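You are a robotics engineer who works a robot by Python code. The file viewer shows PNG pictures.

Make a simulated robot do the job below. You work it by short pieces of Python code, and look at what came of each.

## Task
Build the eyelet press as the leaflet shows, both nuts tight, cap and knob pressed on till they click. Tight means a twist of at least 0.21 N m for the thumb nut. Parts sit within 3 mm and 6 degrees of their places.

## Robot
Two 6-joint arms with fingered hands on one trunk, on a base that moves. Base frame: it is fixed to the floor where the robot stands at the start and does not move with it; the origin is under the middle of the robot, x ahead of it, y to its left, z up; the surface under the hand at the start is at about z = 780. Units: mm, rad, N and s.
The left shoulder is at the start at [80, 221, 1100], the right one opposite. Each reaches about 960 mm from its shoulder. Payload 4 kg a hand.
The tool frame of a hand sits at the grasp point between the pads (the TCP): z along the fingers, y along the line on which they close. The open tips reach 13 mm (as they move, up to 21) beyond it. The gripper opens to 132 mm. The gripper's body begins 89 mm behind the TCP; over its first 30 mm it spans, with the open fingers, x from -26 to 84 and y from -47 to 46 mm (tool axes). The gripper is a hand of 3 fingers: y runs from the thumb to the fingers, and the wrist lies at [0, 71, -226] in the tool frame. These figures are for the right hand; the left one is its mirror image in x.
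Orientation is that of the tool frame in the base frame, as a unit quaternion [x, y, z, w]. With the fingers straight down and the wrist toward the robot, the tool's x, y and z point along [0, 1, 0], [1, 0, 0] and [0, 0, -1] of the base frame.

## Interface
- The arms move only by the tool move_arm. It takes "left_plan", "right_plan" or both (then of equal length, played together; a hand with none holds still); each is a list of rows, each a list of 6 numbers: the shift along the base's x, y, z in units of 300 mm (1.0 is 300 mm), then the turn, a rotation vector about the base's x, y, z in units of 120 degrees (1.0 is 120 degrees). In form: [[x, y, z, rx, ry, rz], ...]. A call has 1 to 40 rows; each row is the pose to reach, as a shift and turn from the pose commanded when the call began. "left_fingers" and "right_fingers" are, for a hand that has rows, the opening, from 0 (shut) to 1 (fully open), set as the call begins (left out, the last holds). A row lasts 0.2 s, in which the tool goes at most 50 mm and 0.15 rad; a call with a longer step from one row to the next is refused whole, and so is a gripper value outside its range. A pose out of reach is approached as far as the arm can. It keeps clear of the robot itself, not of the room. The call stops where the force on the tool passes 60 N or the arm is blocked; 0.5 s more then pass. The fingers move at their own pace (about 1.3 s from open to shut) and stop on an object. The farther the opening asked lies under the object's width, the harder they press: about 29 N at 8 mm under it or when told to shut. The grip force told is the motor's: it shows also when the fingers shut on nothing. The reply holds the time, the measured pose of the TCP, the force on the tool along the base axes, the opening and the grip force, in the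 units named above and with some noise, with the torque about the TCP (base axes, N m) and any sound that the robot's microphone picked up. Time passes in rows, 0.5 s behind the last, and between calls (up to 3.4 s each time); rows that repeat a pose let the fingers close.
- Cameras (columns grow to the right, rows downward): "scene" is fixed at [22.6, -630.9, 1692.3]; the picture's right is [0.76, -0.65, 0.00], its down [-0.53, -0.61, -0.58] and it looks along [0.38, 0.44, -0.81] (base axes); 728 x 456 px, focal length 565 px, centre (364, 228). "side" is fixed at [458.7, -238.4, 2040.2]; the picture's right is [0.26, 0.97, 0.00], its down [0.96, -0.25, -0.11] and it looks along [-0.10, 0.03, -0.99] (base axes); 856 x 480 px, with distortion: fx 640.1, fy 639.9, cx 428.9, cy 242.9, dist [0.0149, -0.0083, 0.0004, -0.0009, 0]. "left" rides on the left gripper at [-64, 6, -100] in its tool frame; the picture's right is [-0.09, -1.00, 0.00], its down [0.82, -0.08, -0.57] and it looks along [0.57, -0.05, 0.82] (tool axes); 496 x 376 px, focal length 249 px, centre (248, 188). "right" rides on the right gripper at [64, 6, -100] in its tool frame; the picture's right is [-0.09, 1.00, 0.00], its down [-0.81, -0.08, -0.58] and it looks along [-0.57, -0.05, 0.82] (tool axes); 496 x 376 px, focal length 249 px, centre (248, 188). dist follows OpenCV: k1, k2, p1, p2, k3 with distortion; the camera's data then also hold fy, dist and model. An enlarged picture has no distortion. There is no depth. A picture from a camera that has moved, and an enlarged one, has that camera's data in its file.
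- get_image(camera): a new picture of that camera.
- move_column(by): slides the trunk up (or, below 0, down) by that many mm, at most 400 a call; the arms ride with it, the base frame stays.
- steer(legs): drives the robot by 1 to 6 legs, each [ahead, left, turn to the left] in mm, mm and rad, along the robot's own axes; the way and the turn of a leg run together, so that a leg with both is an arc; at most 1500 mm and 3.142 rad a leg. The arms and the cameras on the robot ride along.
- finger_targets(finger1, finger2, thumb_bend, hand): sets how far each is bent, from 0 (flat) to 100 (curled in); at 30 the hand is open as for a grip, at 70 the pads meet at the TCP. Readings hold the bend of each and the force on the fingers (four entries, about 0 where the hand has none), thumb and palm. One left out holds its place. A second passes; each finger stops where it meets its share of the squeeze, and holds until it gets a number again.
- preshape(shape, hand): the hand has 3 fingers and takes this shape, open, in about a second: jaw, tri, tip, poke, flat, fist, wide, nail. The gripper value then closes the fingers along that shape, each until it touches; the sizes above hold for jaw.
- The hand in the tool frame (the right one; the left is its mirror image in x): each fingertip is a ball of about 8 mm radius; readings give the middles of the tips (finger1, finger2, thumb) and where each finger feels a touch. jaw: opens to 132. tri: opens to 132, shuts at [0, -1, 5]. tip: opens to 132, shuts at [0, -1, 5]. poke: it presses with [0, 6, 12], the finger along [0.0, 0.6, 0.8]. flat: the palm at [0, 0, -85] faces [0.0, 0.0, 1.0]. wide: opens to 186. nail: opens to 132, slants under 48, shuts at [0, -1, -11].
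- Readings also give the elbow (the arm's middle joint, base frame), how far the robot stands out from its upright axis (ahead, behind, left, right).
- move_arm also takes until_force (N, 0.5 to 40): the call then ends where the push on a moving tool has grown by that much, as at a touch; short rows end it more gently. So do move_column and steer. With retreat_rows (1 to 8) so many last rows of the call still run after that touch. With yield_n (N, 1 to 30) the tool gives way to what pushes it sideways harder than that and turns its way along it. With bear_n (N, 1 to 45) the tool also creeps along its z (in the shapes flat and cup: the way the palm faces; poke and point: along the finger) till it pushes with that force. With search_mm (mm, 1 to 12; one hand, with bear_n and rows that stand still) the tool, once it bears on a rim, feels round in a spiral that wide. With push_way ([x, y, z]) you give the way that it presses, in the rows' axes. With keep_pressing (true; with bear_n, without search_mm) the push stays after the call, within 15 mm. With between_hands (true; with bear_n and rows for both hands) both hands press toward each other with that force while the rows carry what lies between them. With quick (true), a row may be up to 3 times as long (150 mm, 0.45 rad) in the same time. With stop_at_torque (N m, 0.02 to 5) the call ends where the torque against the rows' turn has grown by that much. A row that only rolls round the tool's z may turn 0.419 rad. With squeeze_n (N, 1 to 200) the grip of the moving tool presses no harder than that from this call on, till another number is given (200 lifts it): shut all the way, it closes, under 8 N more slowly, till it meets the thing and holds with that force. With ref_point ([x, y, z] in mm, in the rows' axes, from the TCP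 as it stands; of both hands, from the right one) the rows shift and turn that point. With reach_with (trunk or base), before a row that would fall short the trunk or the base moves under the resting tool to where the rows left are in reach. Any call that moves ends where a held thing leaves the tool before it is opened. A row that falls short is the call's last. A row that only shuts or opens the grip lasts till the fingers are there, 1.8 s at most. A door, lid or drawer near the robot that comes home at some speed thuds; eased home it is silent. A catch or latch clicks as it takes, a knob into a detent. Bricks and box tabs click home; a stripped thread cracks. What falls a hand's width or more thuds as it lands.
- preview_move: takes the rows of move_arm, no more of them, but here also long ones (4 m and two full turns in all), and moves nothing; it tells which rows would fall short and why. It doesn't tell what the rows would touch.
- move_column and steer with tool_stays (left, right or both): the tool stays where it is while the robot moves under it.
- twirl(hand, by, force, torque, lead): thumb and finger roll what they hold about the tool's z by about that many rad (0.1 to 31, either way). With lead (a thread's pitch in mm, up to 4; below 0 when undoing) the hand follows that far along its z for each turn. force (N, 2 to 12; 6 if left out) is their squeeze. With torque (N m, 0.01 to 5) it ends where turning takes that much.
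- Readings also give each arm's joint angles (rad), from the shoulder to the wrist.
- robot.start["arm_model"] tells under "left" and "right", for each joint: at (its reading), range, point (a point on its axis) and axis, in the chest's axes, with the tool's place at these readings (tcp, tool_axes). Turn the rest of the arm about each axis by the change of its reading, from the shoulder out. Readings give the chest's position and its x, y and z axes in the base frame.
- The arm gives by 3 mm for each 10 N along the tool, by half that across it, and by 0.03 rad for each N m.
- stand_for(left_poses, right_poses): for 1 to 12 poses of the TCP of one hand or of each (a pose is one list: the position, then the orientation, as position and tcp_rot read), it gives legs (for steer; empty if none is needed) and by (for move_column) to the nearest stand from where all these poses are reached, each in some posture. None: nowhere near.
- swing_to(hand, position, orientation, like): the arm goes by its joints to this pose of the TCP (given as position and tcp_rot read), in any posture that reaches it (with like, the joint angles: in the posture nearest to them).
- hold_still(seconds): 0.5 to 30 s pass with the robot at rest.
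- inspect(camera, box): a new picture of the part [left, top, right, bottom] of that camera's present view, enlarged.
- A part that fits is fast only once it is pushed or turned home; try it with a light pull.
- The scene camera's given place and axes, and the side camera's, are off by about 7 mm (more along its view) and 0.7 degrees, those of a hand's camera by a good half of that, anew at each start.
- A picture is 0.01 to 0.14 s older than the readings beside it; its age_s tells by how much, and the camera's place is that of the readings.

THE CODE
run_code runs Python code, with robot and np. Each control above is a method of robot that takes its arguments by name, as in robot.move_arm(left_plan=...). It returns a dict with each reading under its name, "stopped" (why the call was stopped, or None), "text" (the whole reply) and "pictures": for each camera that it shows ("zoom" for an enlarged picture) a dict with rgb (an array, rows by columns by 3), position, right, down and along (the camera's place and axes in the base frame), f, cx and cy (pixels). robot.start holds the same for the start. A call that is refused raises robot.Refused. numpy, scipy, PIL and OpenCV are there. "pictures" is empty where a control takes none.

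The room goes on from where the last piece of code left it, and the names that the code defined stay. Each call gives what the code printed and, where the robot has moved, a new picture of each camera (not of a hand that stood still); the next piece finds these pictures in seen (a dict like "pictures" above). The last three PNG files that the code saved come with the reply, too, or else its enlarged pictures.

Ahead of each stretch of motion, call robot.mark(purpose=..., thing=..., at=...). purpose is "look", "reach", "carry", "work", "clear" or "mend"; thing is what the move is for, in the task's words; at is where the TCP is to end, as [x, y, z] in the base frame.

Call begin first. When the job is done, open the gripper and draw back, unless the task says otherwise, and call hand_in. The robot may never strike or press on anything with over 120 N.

Request:
begin()

```text
The code runs in /workdir/runs/start0.
t: 0.0
left_position: [532.6, 687.9, 709.2]
left_tcp_rot: [0.686, 0.684, 0.247, -0.005]
left_force: [0.0, -0.1, -0.9]
left_moment: [0.01, 0.01, -0.02]
left_opening: 132.0
left_finger_force: 0.1
left_shape: jaw
left_bend: [30.0, 30.0, 30.0]
left_finger forces: [0.0, 0.0, 0.0, 0.1, 0.1, 0.1]
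left_fingertips: [[-11.6, 74.1, 5.1], [12.1, 73.5, 5.3], [-0.3, -74.6, 4.6]]
left_joint angles: [0.716, 0.649, 0.0, 1.354, -0.531, -2.012, -0.82]
left_elbow: [273.5, 390.1, 822.6]
right_position: [230.3, -249.9, 1225.0]
right_tcp_rot: [0.707, 0.708, 0.0, -0.002]
right_force: [-0.4, 0.4, -0.6]
right_moment: [-0.03, -0.01, 0.04]
right_opening: 131.9
right_finger_force: 0.0
right_shape: jaw
right_bend: [30.0, 30.0, 30.0]
right_finger forces: [0.0, 0.1, 0.1, 0.0, 0.0, 0.0]
right_fingertips: [[12.3, 73.9, 4.3], [-12.7, 74.4, 5.1], [-0.1, -75.8, 3.9]]
right_joint angles: [0.138, 1.59, 0.0, 2.133, 0.093, 1.869, -0.079]
right_elbow: [449.6, -271.7, 1144.3]
trunk travel left (down, up): [-352.0, 488.0]
robot x, y, heading: [-1.2, 3.4, -0.004]
stands out: [616.0, 290.0, 705.0, 328.0]
chest position: [3.4, 1.1, 1099.5]
chest axes: [[1.0, 0.0, -0.0028], [0.0, 1.0, -0.0009], [0.0028, 0.0009, 1.0]]
at 0 s; pictures: scene, right, left, side
```

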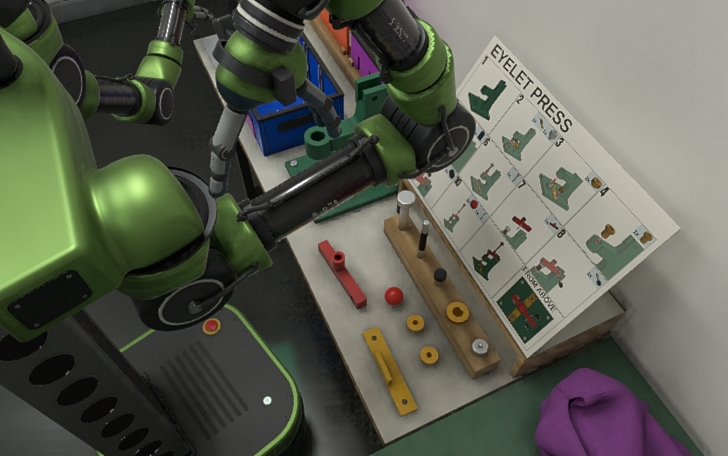

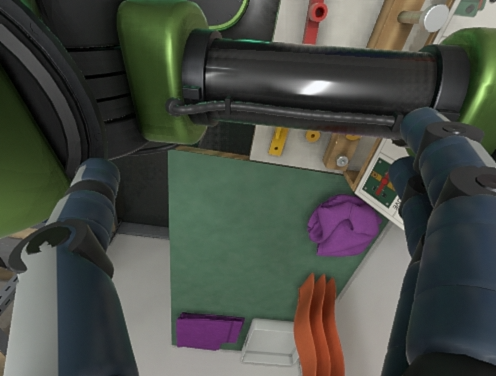

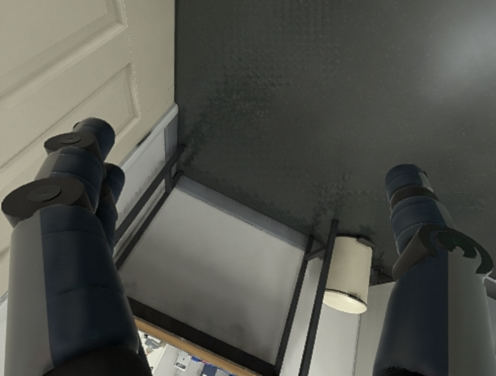

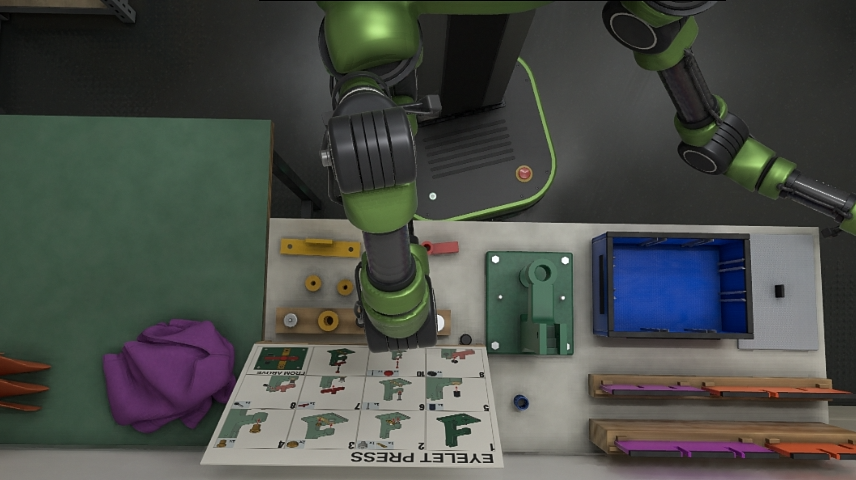

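```python
from PIL import Image
import cv2, json
def save(p,name,rot=0,scale=1):
    im=Image.fromarray(np.asarray(p['rgb']).astype(np.uint8))
    if rot: im=im.rotate(rot,expand=True)
    if scale!=1: im=im.resize((int(im.width*scale),int(im.height*scale)),Image.LANCZOS)
    im.save(name)
r=robot.inspect(camera='side',box=[195,335,510,475]); print(r['text']); z=r['pictures']['zoom']; print({k:(v if k!='rgb' else v.shape) for k,v in z.items()})
save(z,'a.png',180)
r=robot.inspect(camera='scene',box=[400,20,690,370]); z=r['pictures']['zoom']; save(z,'b.png'); print(z['rgb'].shape)
print(robot.start.keys())
print(robot.start['arm_model'])
```

```text
2.72 times; it has an f, cx and cy of its own
{'position': array([ 458.7, -238.4, 2040.2]), 'right': array([0.2563, 0.9666, 0.    ]), 'down': array([ 0.9609, -0.2548, -0.1081]), 'along': array([-0.1044,  0.0277, -0.9941]), 'f': 1743.5, 'cx': 635.0, 'cy': -181.0, 'age_s': 0.076, 'rgb': (479, 856, 3)}
(456, 728, 3)
dict_keys(['stopped', 'text', 't', 'left_position', 'left_tcp_rot', 'left_force', 'left_moment', 'left_opening', 'left_finger_force', 'left_shape', 'left_bend', 'left_finger forces', 'left_fingertips', 'left_joint angles', 'left_elbow', 'right_position', 'right_tcp_rot', 'right_force', 'right_moment', 'right_opening', 'right_finger_force', 'right_shape', 'right_bend', 'right_finger forces', 'right_fingertips', 'right_joint angles', 'right_elbow', 'trunk travel left (down, up)', 'robot x, y, heading', 'stands out', 'chest position', 'chest axes', 'pictures', 'arm_model'])
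{'left': {'at': [0.71541, 0.64979, 0.0, 1.3535, -0.52971, -2.01236, -0.81961], 'range': [[-1.8675, 1.8675], [-1.15192, 2.16421], [0.0, 0.0], [0.03491, 2.56563], [-2.86234, 2.86234], [-2.00713, 2.00713], [-3.00197, 3.00197]], 'point': [[76.6, 219.8, 104.2], [76.9, 219.9, 0.6], [128.5, 264.6, -88.8], [271.7, 388.7, -274.3], [358.7, 464.3, -262.6], [517.8, 602.7, -164.5], [493.8, 624.1, -226.7]], 'axis': [[-0.0028, -0.0009, 1.0], [0.6559, -0.7549, 0.0012], [0.0, 0.0, 0.0], [0.6559, -0.7549, 0.0012], [-0.6841, -0.5951, -0.4217], [0.7272, -0.512, -0.4571], [0.3431, -0.3057, 0.8882]], 'slides': [False, False, False, False, False, False, False], 'tcp': [528.1, 685.2, -385.8], 'tool_axes': [[-0.0618, 0.9362, 0.3461], [0.9385, -0.0635, 0.3393], [0.3396, 0.3458, -0.8747]]}, 'right': {'at': [0.13823, 1.58912, 0.0, 2.13279, 0.0925, 1.86855, -0.07906], 'range': [[-1.8675, 1.8675], [-1.15192, 2.16421], [0.0, 0.0], [0.03491, 2.56563], [-2.86234, 2.86234], [-2.00713, 2.00713], [-3.00197, 3.00197]], 'point': [[76.6, -221.9, 103.8], [76.9, -221.8, 0.2], [188.3, -237.3, 2.5], [447.4, -273.4, 46.0], [419.1, -269.6, 158.2], [292.2, -252.2, 352.4], [247.5, -252.2, 298.6]], 'axis': [[0.0028, 0.0009, -1.0], [-0.1379, -0.9905, -0.0013], [0.0, 0.0, 0.0], [-0.1379, -0.9905, -0.0013], [-0.5454, 0.0748, 0.8348], [-0.0609, -0.9969, 0.0496], [-0.6391, 0.0007, -0.7691]], 'slides': [False, False, False, False, False, False, False], 'tcp': [222.6, -252.0, 126.4], 'tool_axes': [[0.0, 1.0, 0.0009], [1.0, -0.0001, 0.0048], [0.0048, 0.0009, -1.0]]}}
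at 0 s; pictures: a.png, b.png
```

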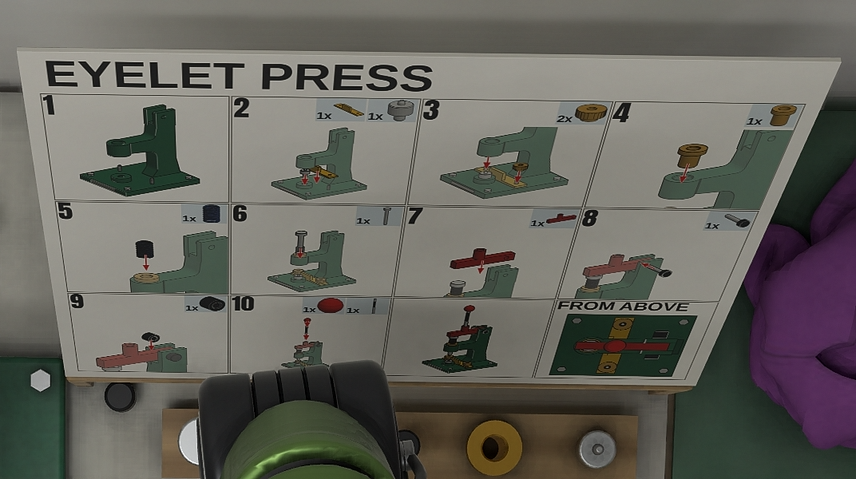

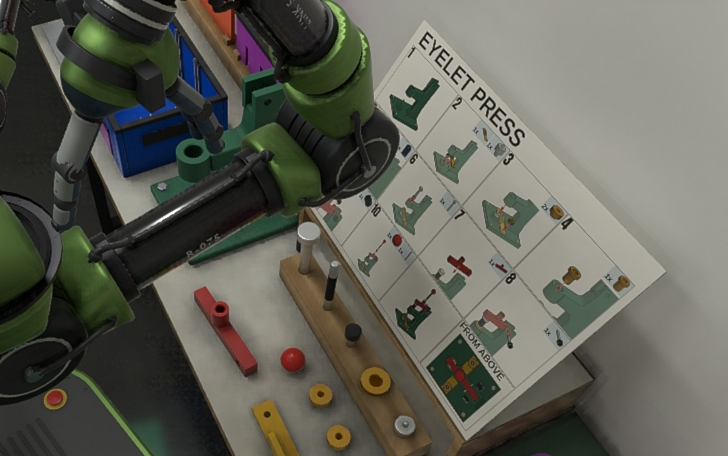

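```python
def zoom(cam,box):
    return robot.inspect(camera=cam,box=[int(b) for b in box])['pictures']['zoom']
save(zoom('side',[355,405,500,460]),'a.png',180,1.6)
save(zoom('side',[215,405,360,460]),'b.png',180,1.6)
save(zoom('side',[355,365,500,420]),'c.png',180,1.6)
```

```text
at 0 s; pictures: a.png, b.png, c.png
```

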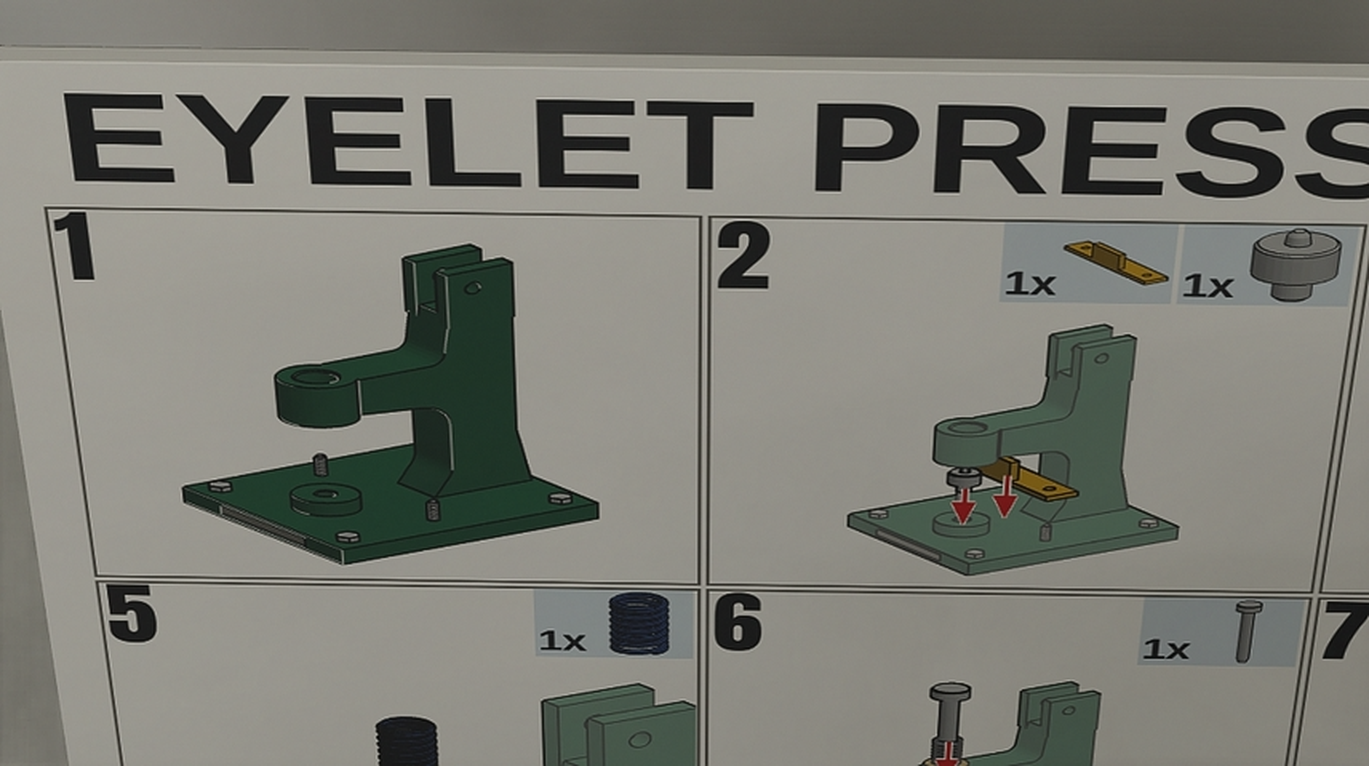

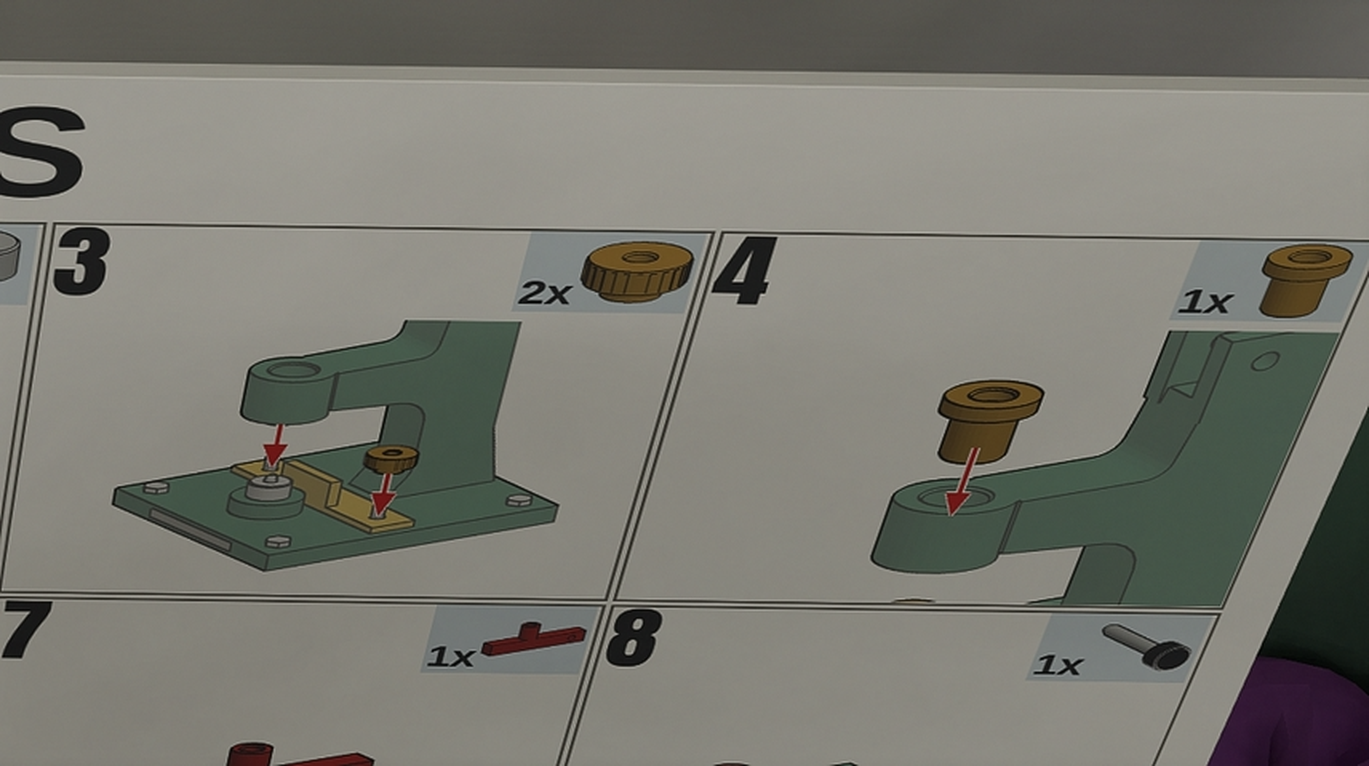

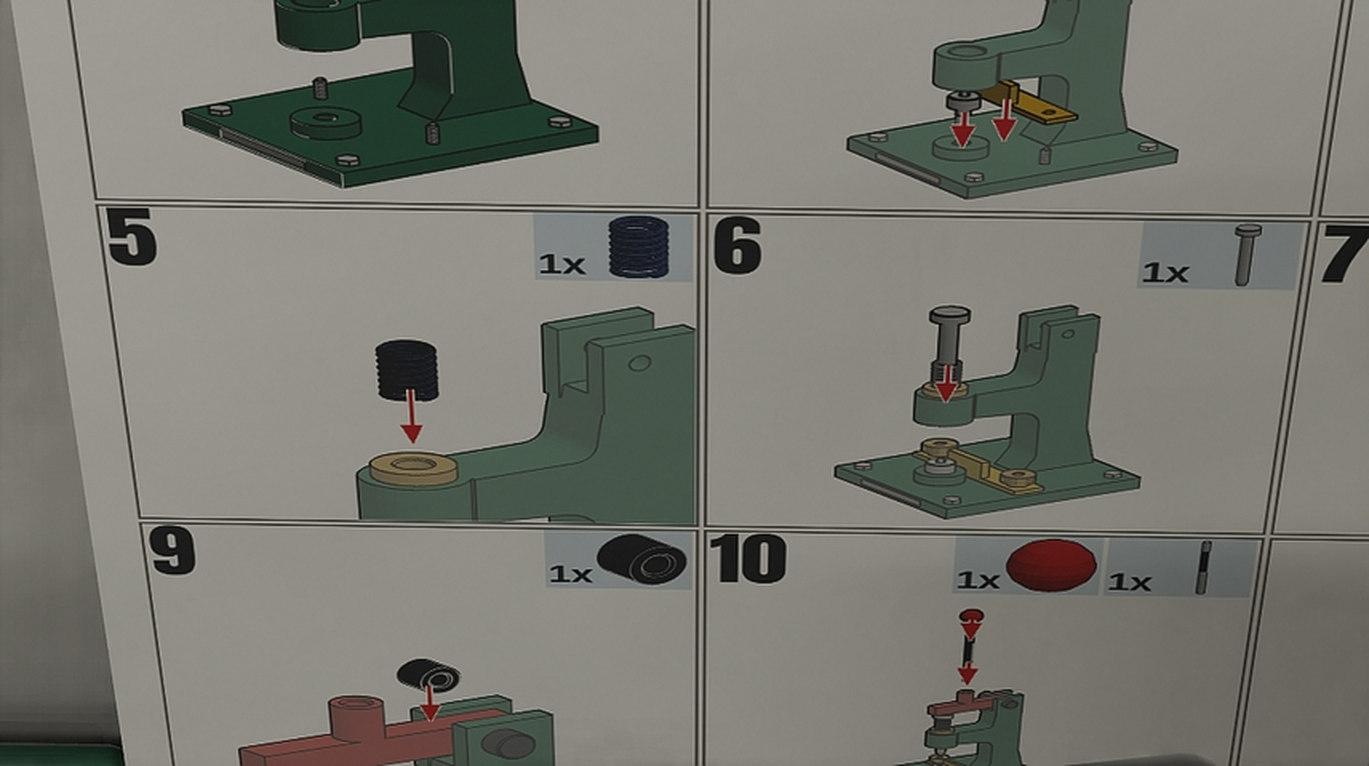

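```python
save(zoom('side',[225,365,370,420]),'a.png',180,1.6)
save(zoom('side',[355,335,500,390]),'b.png',180,1.6)
save(zoom('side',[235,335,380,390]),'c.png',180,1.6)
```

```text
at 0 s; pictures: a.png, b.png, c.png
```

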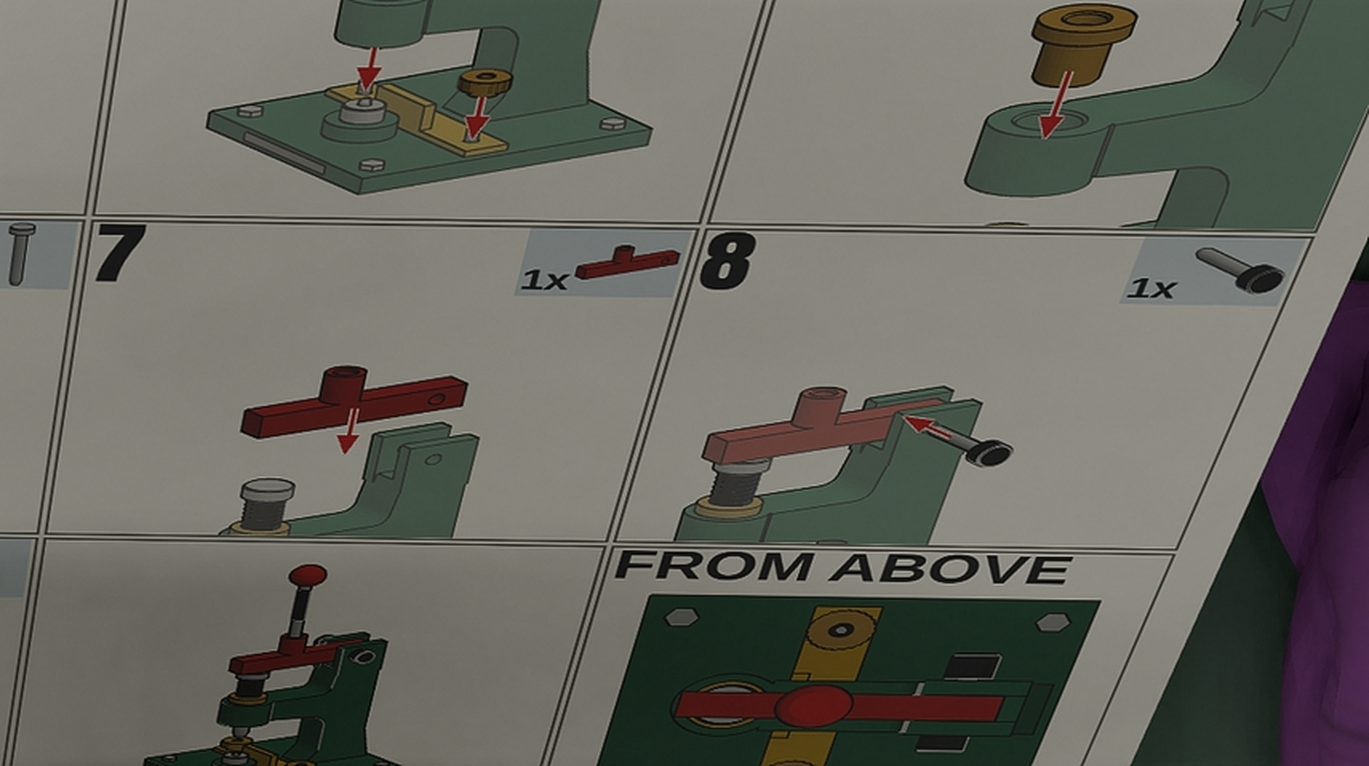

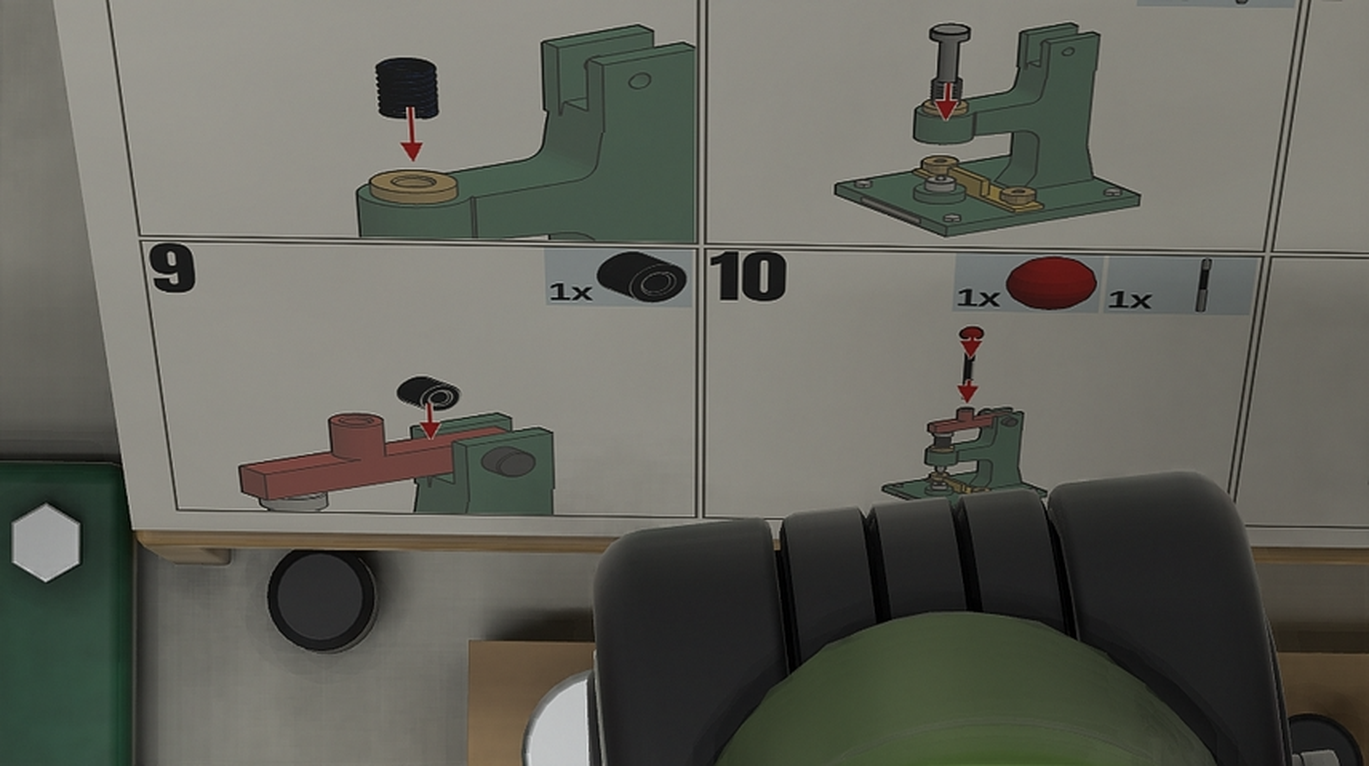

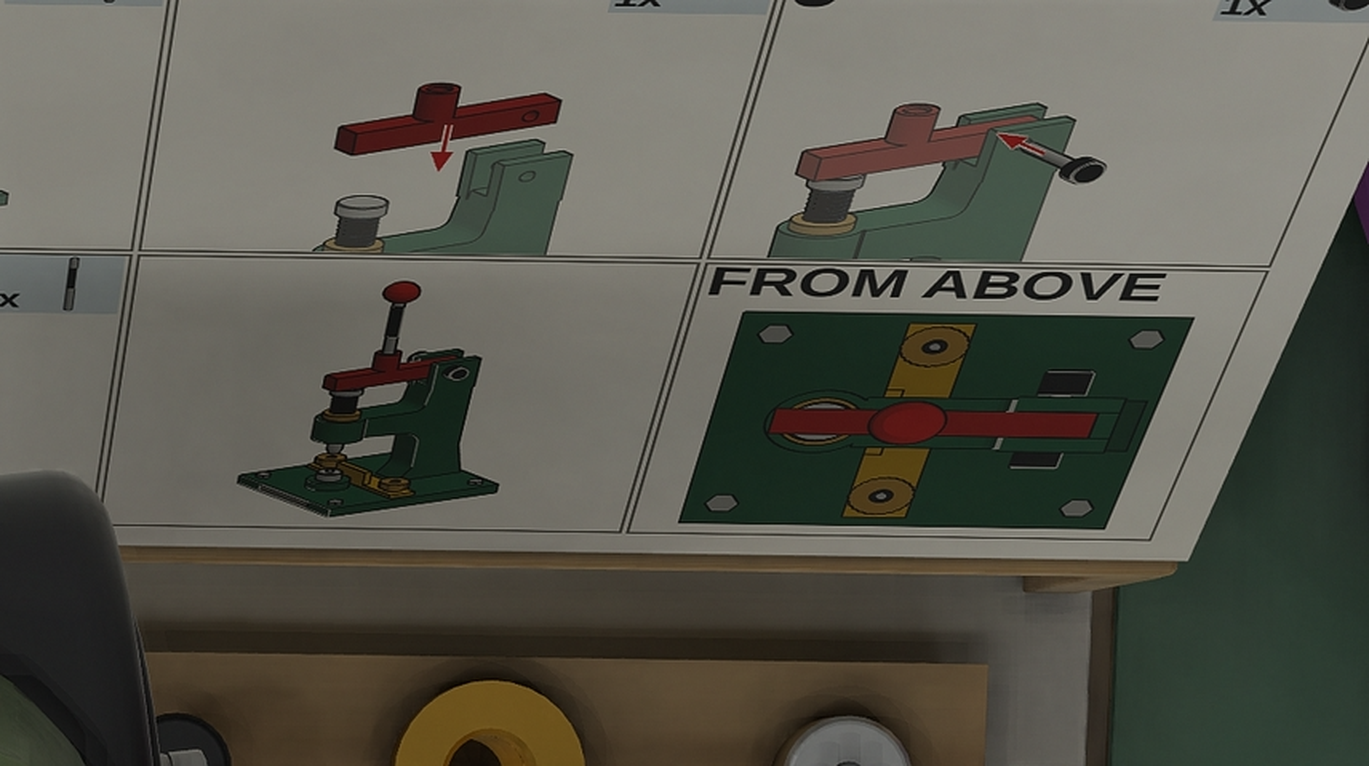

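```python
Z={}
Z['s1']=zoom('side',[460,240,600,420]); save(Z['s1'],'a.png',0,1.6)
Z['s2']=zoom('side',[265,225,480,350]); save(Z['s2'],'b.png',0,1.6)
Z['c1']=zoom('scene',[300,170,520,430]); save(Z['c1'],'c.png',0,1.8)
```

```text
at 0 s; pictures: a.png, b.png, c.png
```

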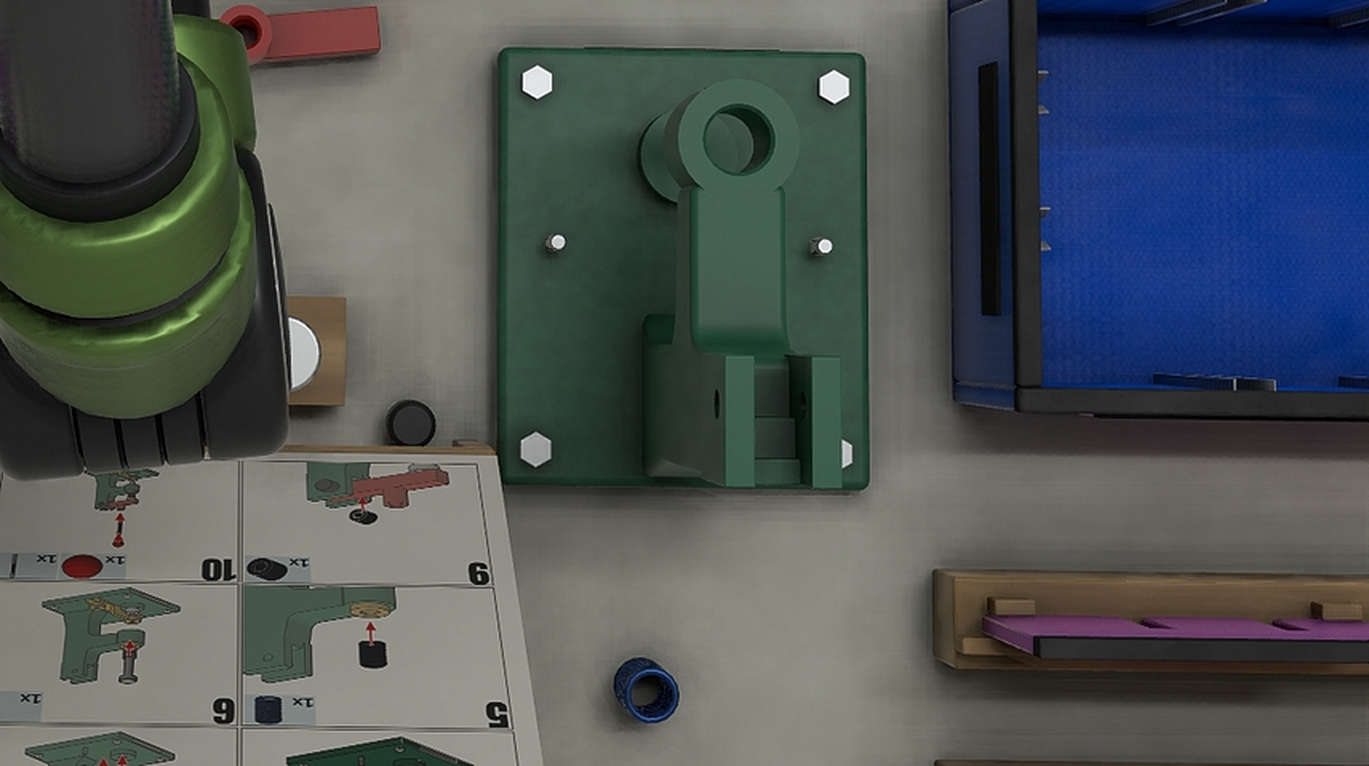

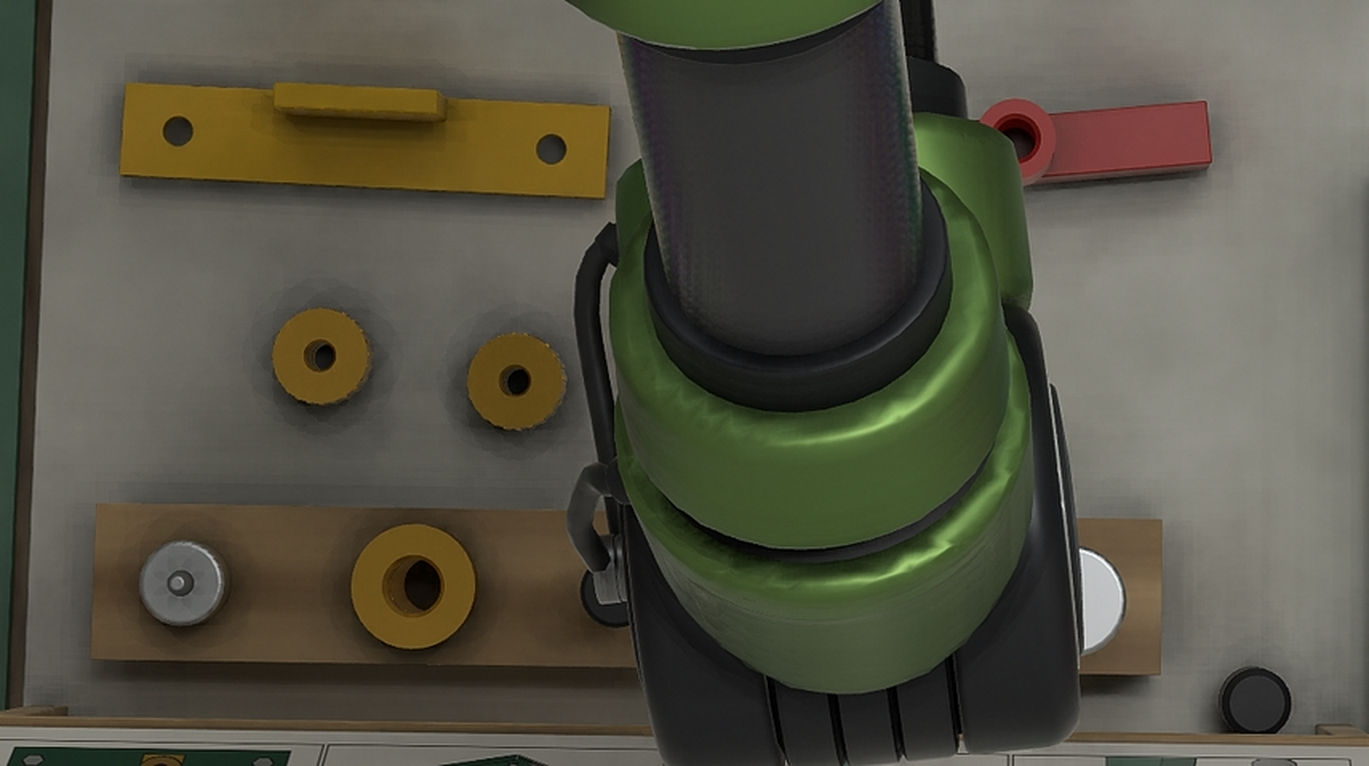

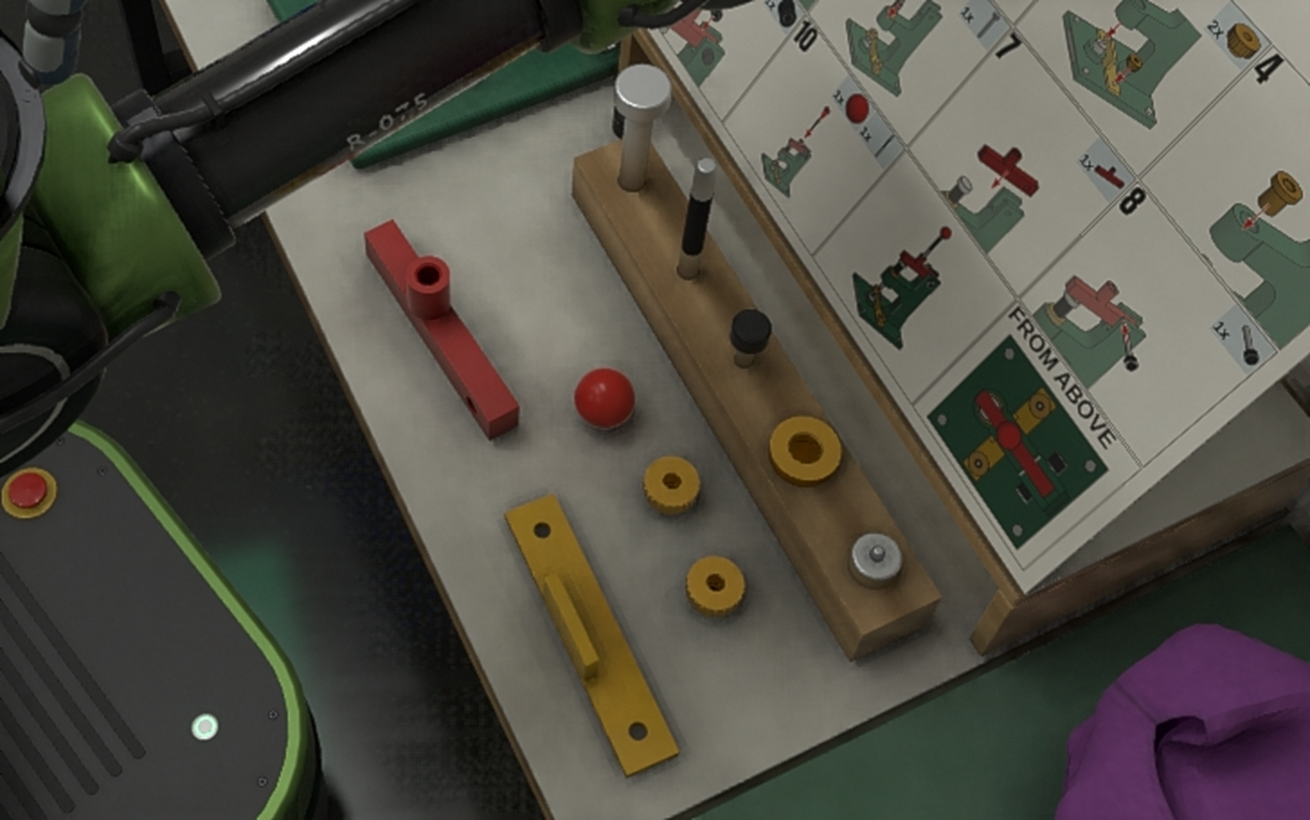

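```python
from scipy.spatial.transform import Rotation as Rot
from scipy.optimize import least_squares
np.set_printoptions(precision=2,suppress=True,linewidth=160)
def ray(p,u,v):
    d=np.array(p['along'])+np.array(p['right'])*(u-p['cx'])/p['f']+np.array(p['down'])*(v-p['cy'])/p['f']
    return np.array(p['position'],float),d/np.linalg.norm(d)
def onz(p,u,v,z):
    o,d=ray(p,u,v); return o+d*(z-o[2])/d[2]
def proj(p,X):
    d=np.asarray(X,float)-np.array(p['position']); a=d@np.array(p['along'])
    return np.stack([p['cx']+p['f']*(d@np.array(p['right']))/a,p['cy']+p['f']*(d@np.array(p['down']))/a],-1)
def tri(*obs):
    A=np.zeros((3,3));b=np.zeros(3);rs=[]
    for p,u,v in obs:
        o,d=ray(p,u,v);M=np.eye(3)-np.outer(d,d);A+=M;b+=M@o;rs.append((o,M))
    X=np.linalg.solve(A,b)
    return X,np.array([np.linalg.norm(M@(X-o)) for o,M in rs])
S=1.6;C=1.8
pairs={'fenceholeR':((178,131),(637,731)),'fenceholeL':((551,149),(542,530)),'nutR':((321,356),(715,582)),'nutL':((516,381),(671,481)),
'anviltip':((177,582),(878,551)),'bush':((412,585),(805,448)),'leverboss':((1015,140),(428,274)),'leverend1':((1206,101),(364,234)),'leverend2':((1211,163),(392,220)),
'rackc1':((96,504),(852,627)),'rackc2':((91,659),(941,596)),'rackc3':((1162,519),(573,158)),'fc1':((125,83),(627,773)),'fc2':((120,175),(678,753))}
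for k,(a,b) in pairs.items():
    X,e=tri((Z['s2'],a[0]/S,a[1]/S),(Z['c1'],b[0]/C,b[1]/C)); print(k,X,e)
Z['c2']=zoom('scene',[270,60,400,200]); save(Z['c2'],'a.png',0,1.8)
Z['s3']=zoom('side',[690,225,850,350]); save(Z['s3'],'b.png',0,1.6)
Z['s4']=zoom('side',[480,245,590,360]); save(Z['s4'],'c.png',0,1.8)
```

```text
fenceholeR [ 265.34 -455.88  830.33] [7.55 7.55]
fenceholeL [ 300.29 -345.87  830.18] [7.36 7.36]
nutR [ 345.23 -427.96  839.16] [7.65 7.65]
nutL [ 367.74 -372.35  838.45] [7.68 7.68]
anviltip [ 402.7  -478.11  877.71] [7.61 7.61]
bush [ 420.85 -413.13  868.49] [7.58 7.58]
leverboss [ 338.66 -207.42  875.2 ] [7.33 7.33]
leverend1 [ 339.12 -147.28  846.35] [7.32 7.32]
leverend2 [ 357.63 -150.45  846.36] [7.76 7.76]
rackc1 [ 371.6  -496.41  865.08] [10.59 10.59]
rackc2 [ 417.27 -511.49  859.46] [8.17 8.17]
rackc3 [ 458.54 -193.3   861.25] [7.71 7.71]
fc1 [ 247.05 -467.96  832.62] [7.4 7.4]
fc2 [ 273.7  -476.55  828.42] [7.8 7.8]
at 0 s; pictures: a.png, b.png, c.png
```

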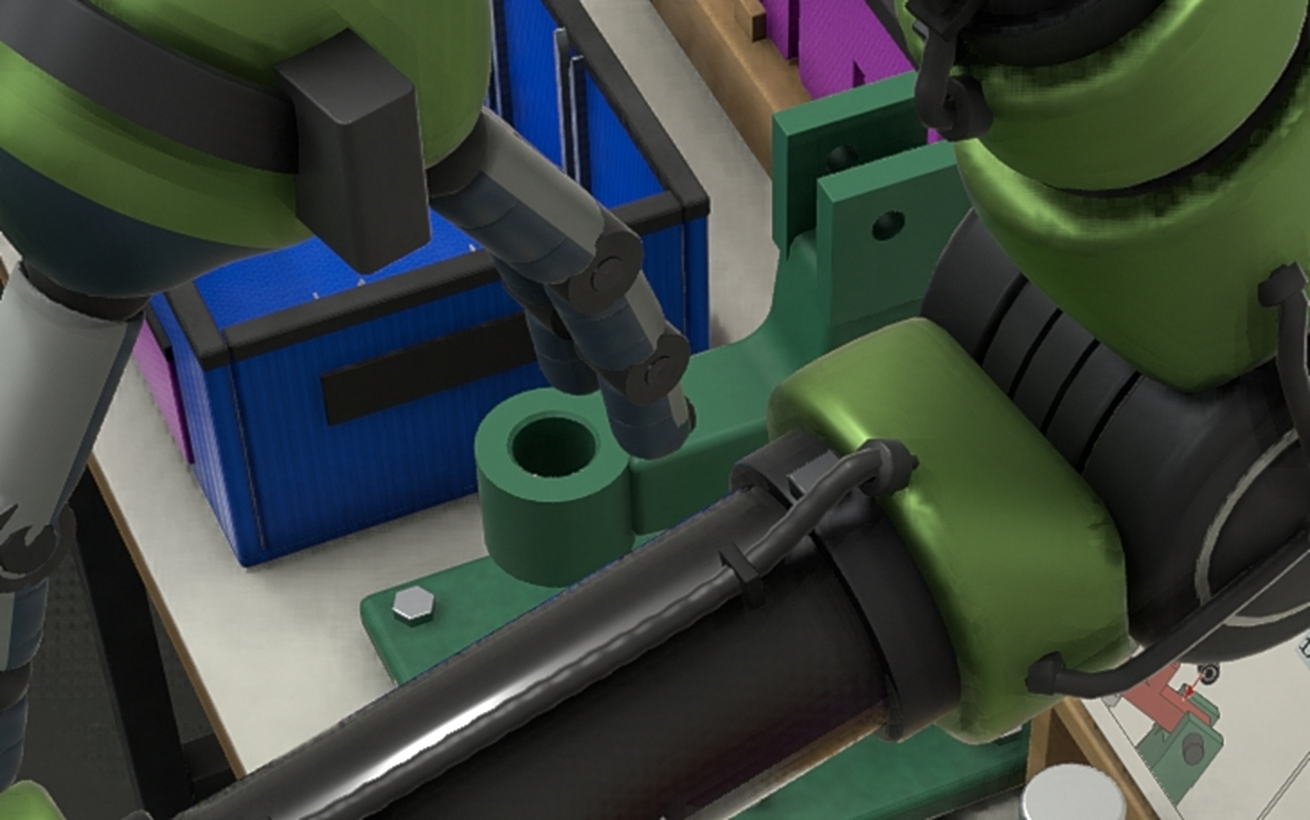

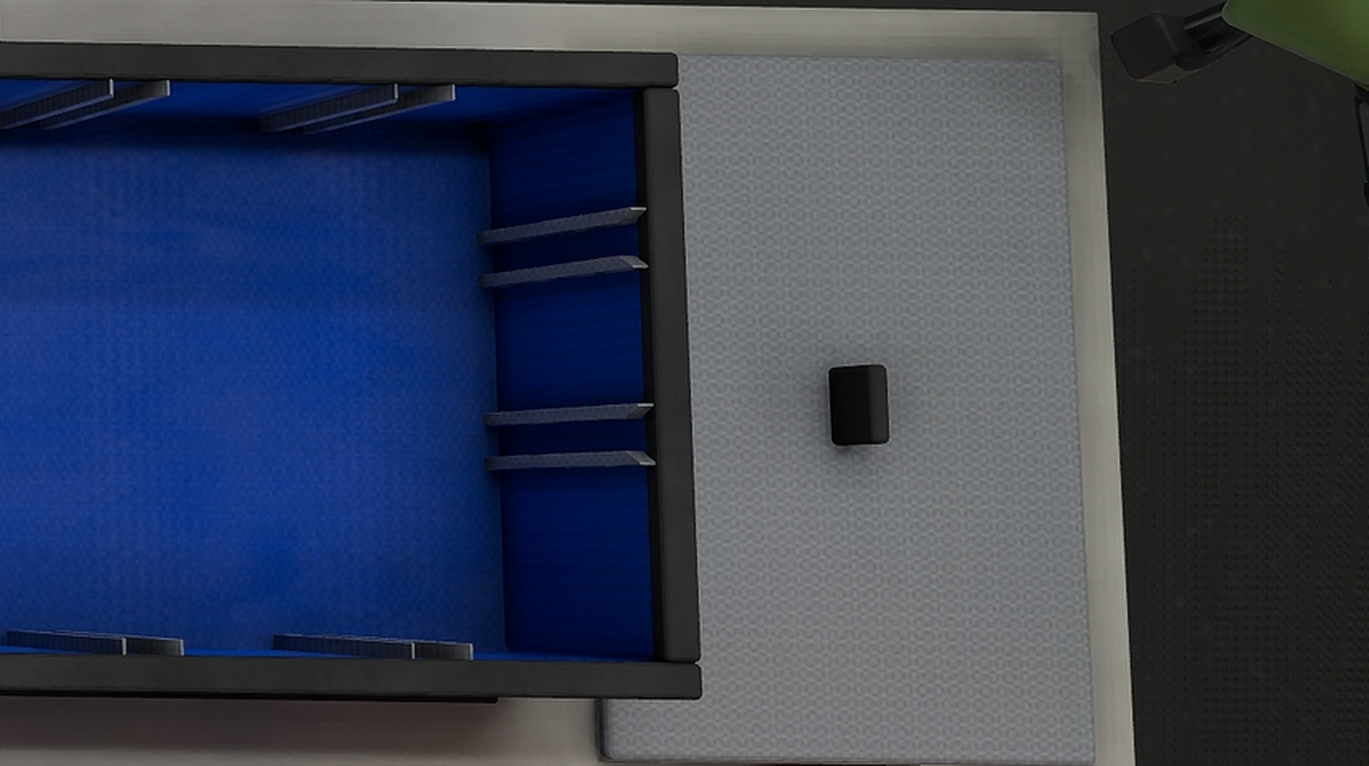

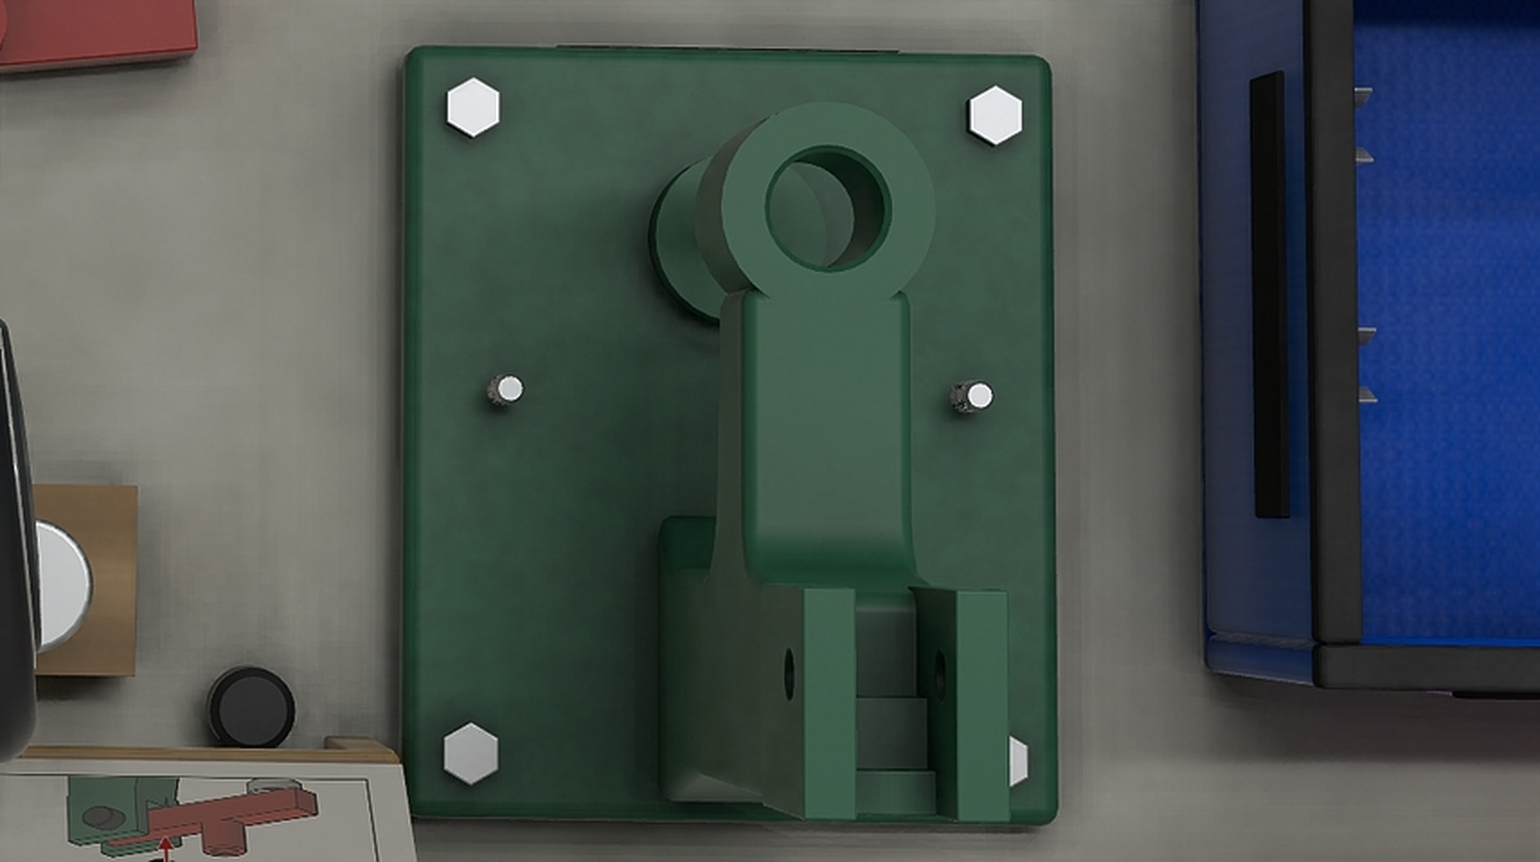

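```python
st=robot.start
Z['r0']=zoom('right',[240,0,470,180]); save(Z['r0'],'a.png',0,2.6)
Z['r1']=zoom('right',[250,110,370,200]); save(Z['r1'],'b.png',0,2.6)
print(Z['r0']['rgb'].shape,{k:v for k,v in st['pictures']['right'].items() if k!='rgb'})
AM=st['arm_model']
def fk(side,q,full=False):
    m=AM[side]; R=np.eye(3); t=np.zeros(3); pts=[];axs=[]
    for i in range(7):
        p=np.array(m['point'][i]); a=np.array(m['axis'][i])
        pts.append(R@p+t); axs.append(R@a)
        if np.linalg.norm(a)<.5: continue
        Ri=Rot.from_rotvec(a/np.linalg.norm(a)*(q[i]-m['at'][i])).as_matrix()
        t=R@(p-Ri@p)+t; R=R@Ri
    T=np.array(m['tool_axes']).T; U,_,V=np.linalg.svd(T); T=U@V
    out=(R@np.array(m['tcp'])+t, R@T)
    return out+(np.array(pts),np.array(axs)) if full else out
for s in ['left','right']:
    p,R,pts,axs=fk(s,st[s+'_joint angles'],True)
    Cx=np.array(st['chest axes']).T
    print(s,Cx@p+st['chest position'],st[s+'_position'],Rot.from_matrix(Cx@R).as_quat())
    p,R,pts,axs=fk(s,np.zeros(7),True); print(p,R,pts,axs,sep='\n')
```

```text
(376, 496, 3) {'position': array([ 237.4, -186.1, 1324. ]), 'right': array([ 1.  , -0.09, -0.  ]), 'down': array([-0.08, -0.81,  0.58]), 'along': array([-0.05, -0.57, -0.82]), 'f': 248.6, 'cx': 248.0, 'cy': 188.0, 'age_s': 0.045}
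left [529.8  686.28 711.37] [532.6, 687.9, 709.2] [ 0.69  0.68  0.25 -0.  ]
[ 170.38  220.69 -934.32]
[[ 0.    0.76  0.65]
 [ 1.   -0.    0.  ]
 [ 0.    0.65 -0.76]]
[[  76.6   219.8   104.2 ]
 [  76.9   219.89    0.6 ]
 [  77.18  220.   -111.89]
 [ 115.85  220.2  -374.22]
 [  78.17  220.29 -483.78]
 [  78.88  220.51 -716.35]
 [  79.09  220.55 -786.37]]
[[-0. -0.  1.]
 [-0. -1. -0.]
 [ 0.  0.  0.]
 [-0. -1. -0.]
 [-0. -0.  1.]
 [-0. -1. -0.]
 [-0. -0.  1.]]
right [ 226.33 -250.84 1225.56] [230.3, -249.9, 1225.0] [0.71 0.71 0.   0.  ]
[ 170.49 -220.92 -934.81]
[[ 0.    0.76  0.65]
 [ 1.   -0.    0.  ]
 [ 0.    0.65 -0.76]]
[[  76.6  -221.9   103.8 ]
 [  76.9  -221.8     0.2 ]
 [  77.15 -221.68 -112.3 ]
 [ 115.89 -221.42 -374.65]
 [  78.27 -221.3  -484.14]
 [  78.95 -221.1  -716.78]
 [  79.16 -221.09 -786.72]]
[[ 0.  0. -1.]
 [-0. -1. -0.]
 [ 0.  0.  0.]
 [-0. -1. -0.]
 [ 0.  0. -1.]
 [-0. -1. -0.]
 [ 0.  0. -1.]]
at 0 s; pictures: a.png, b.png
```

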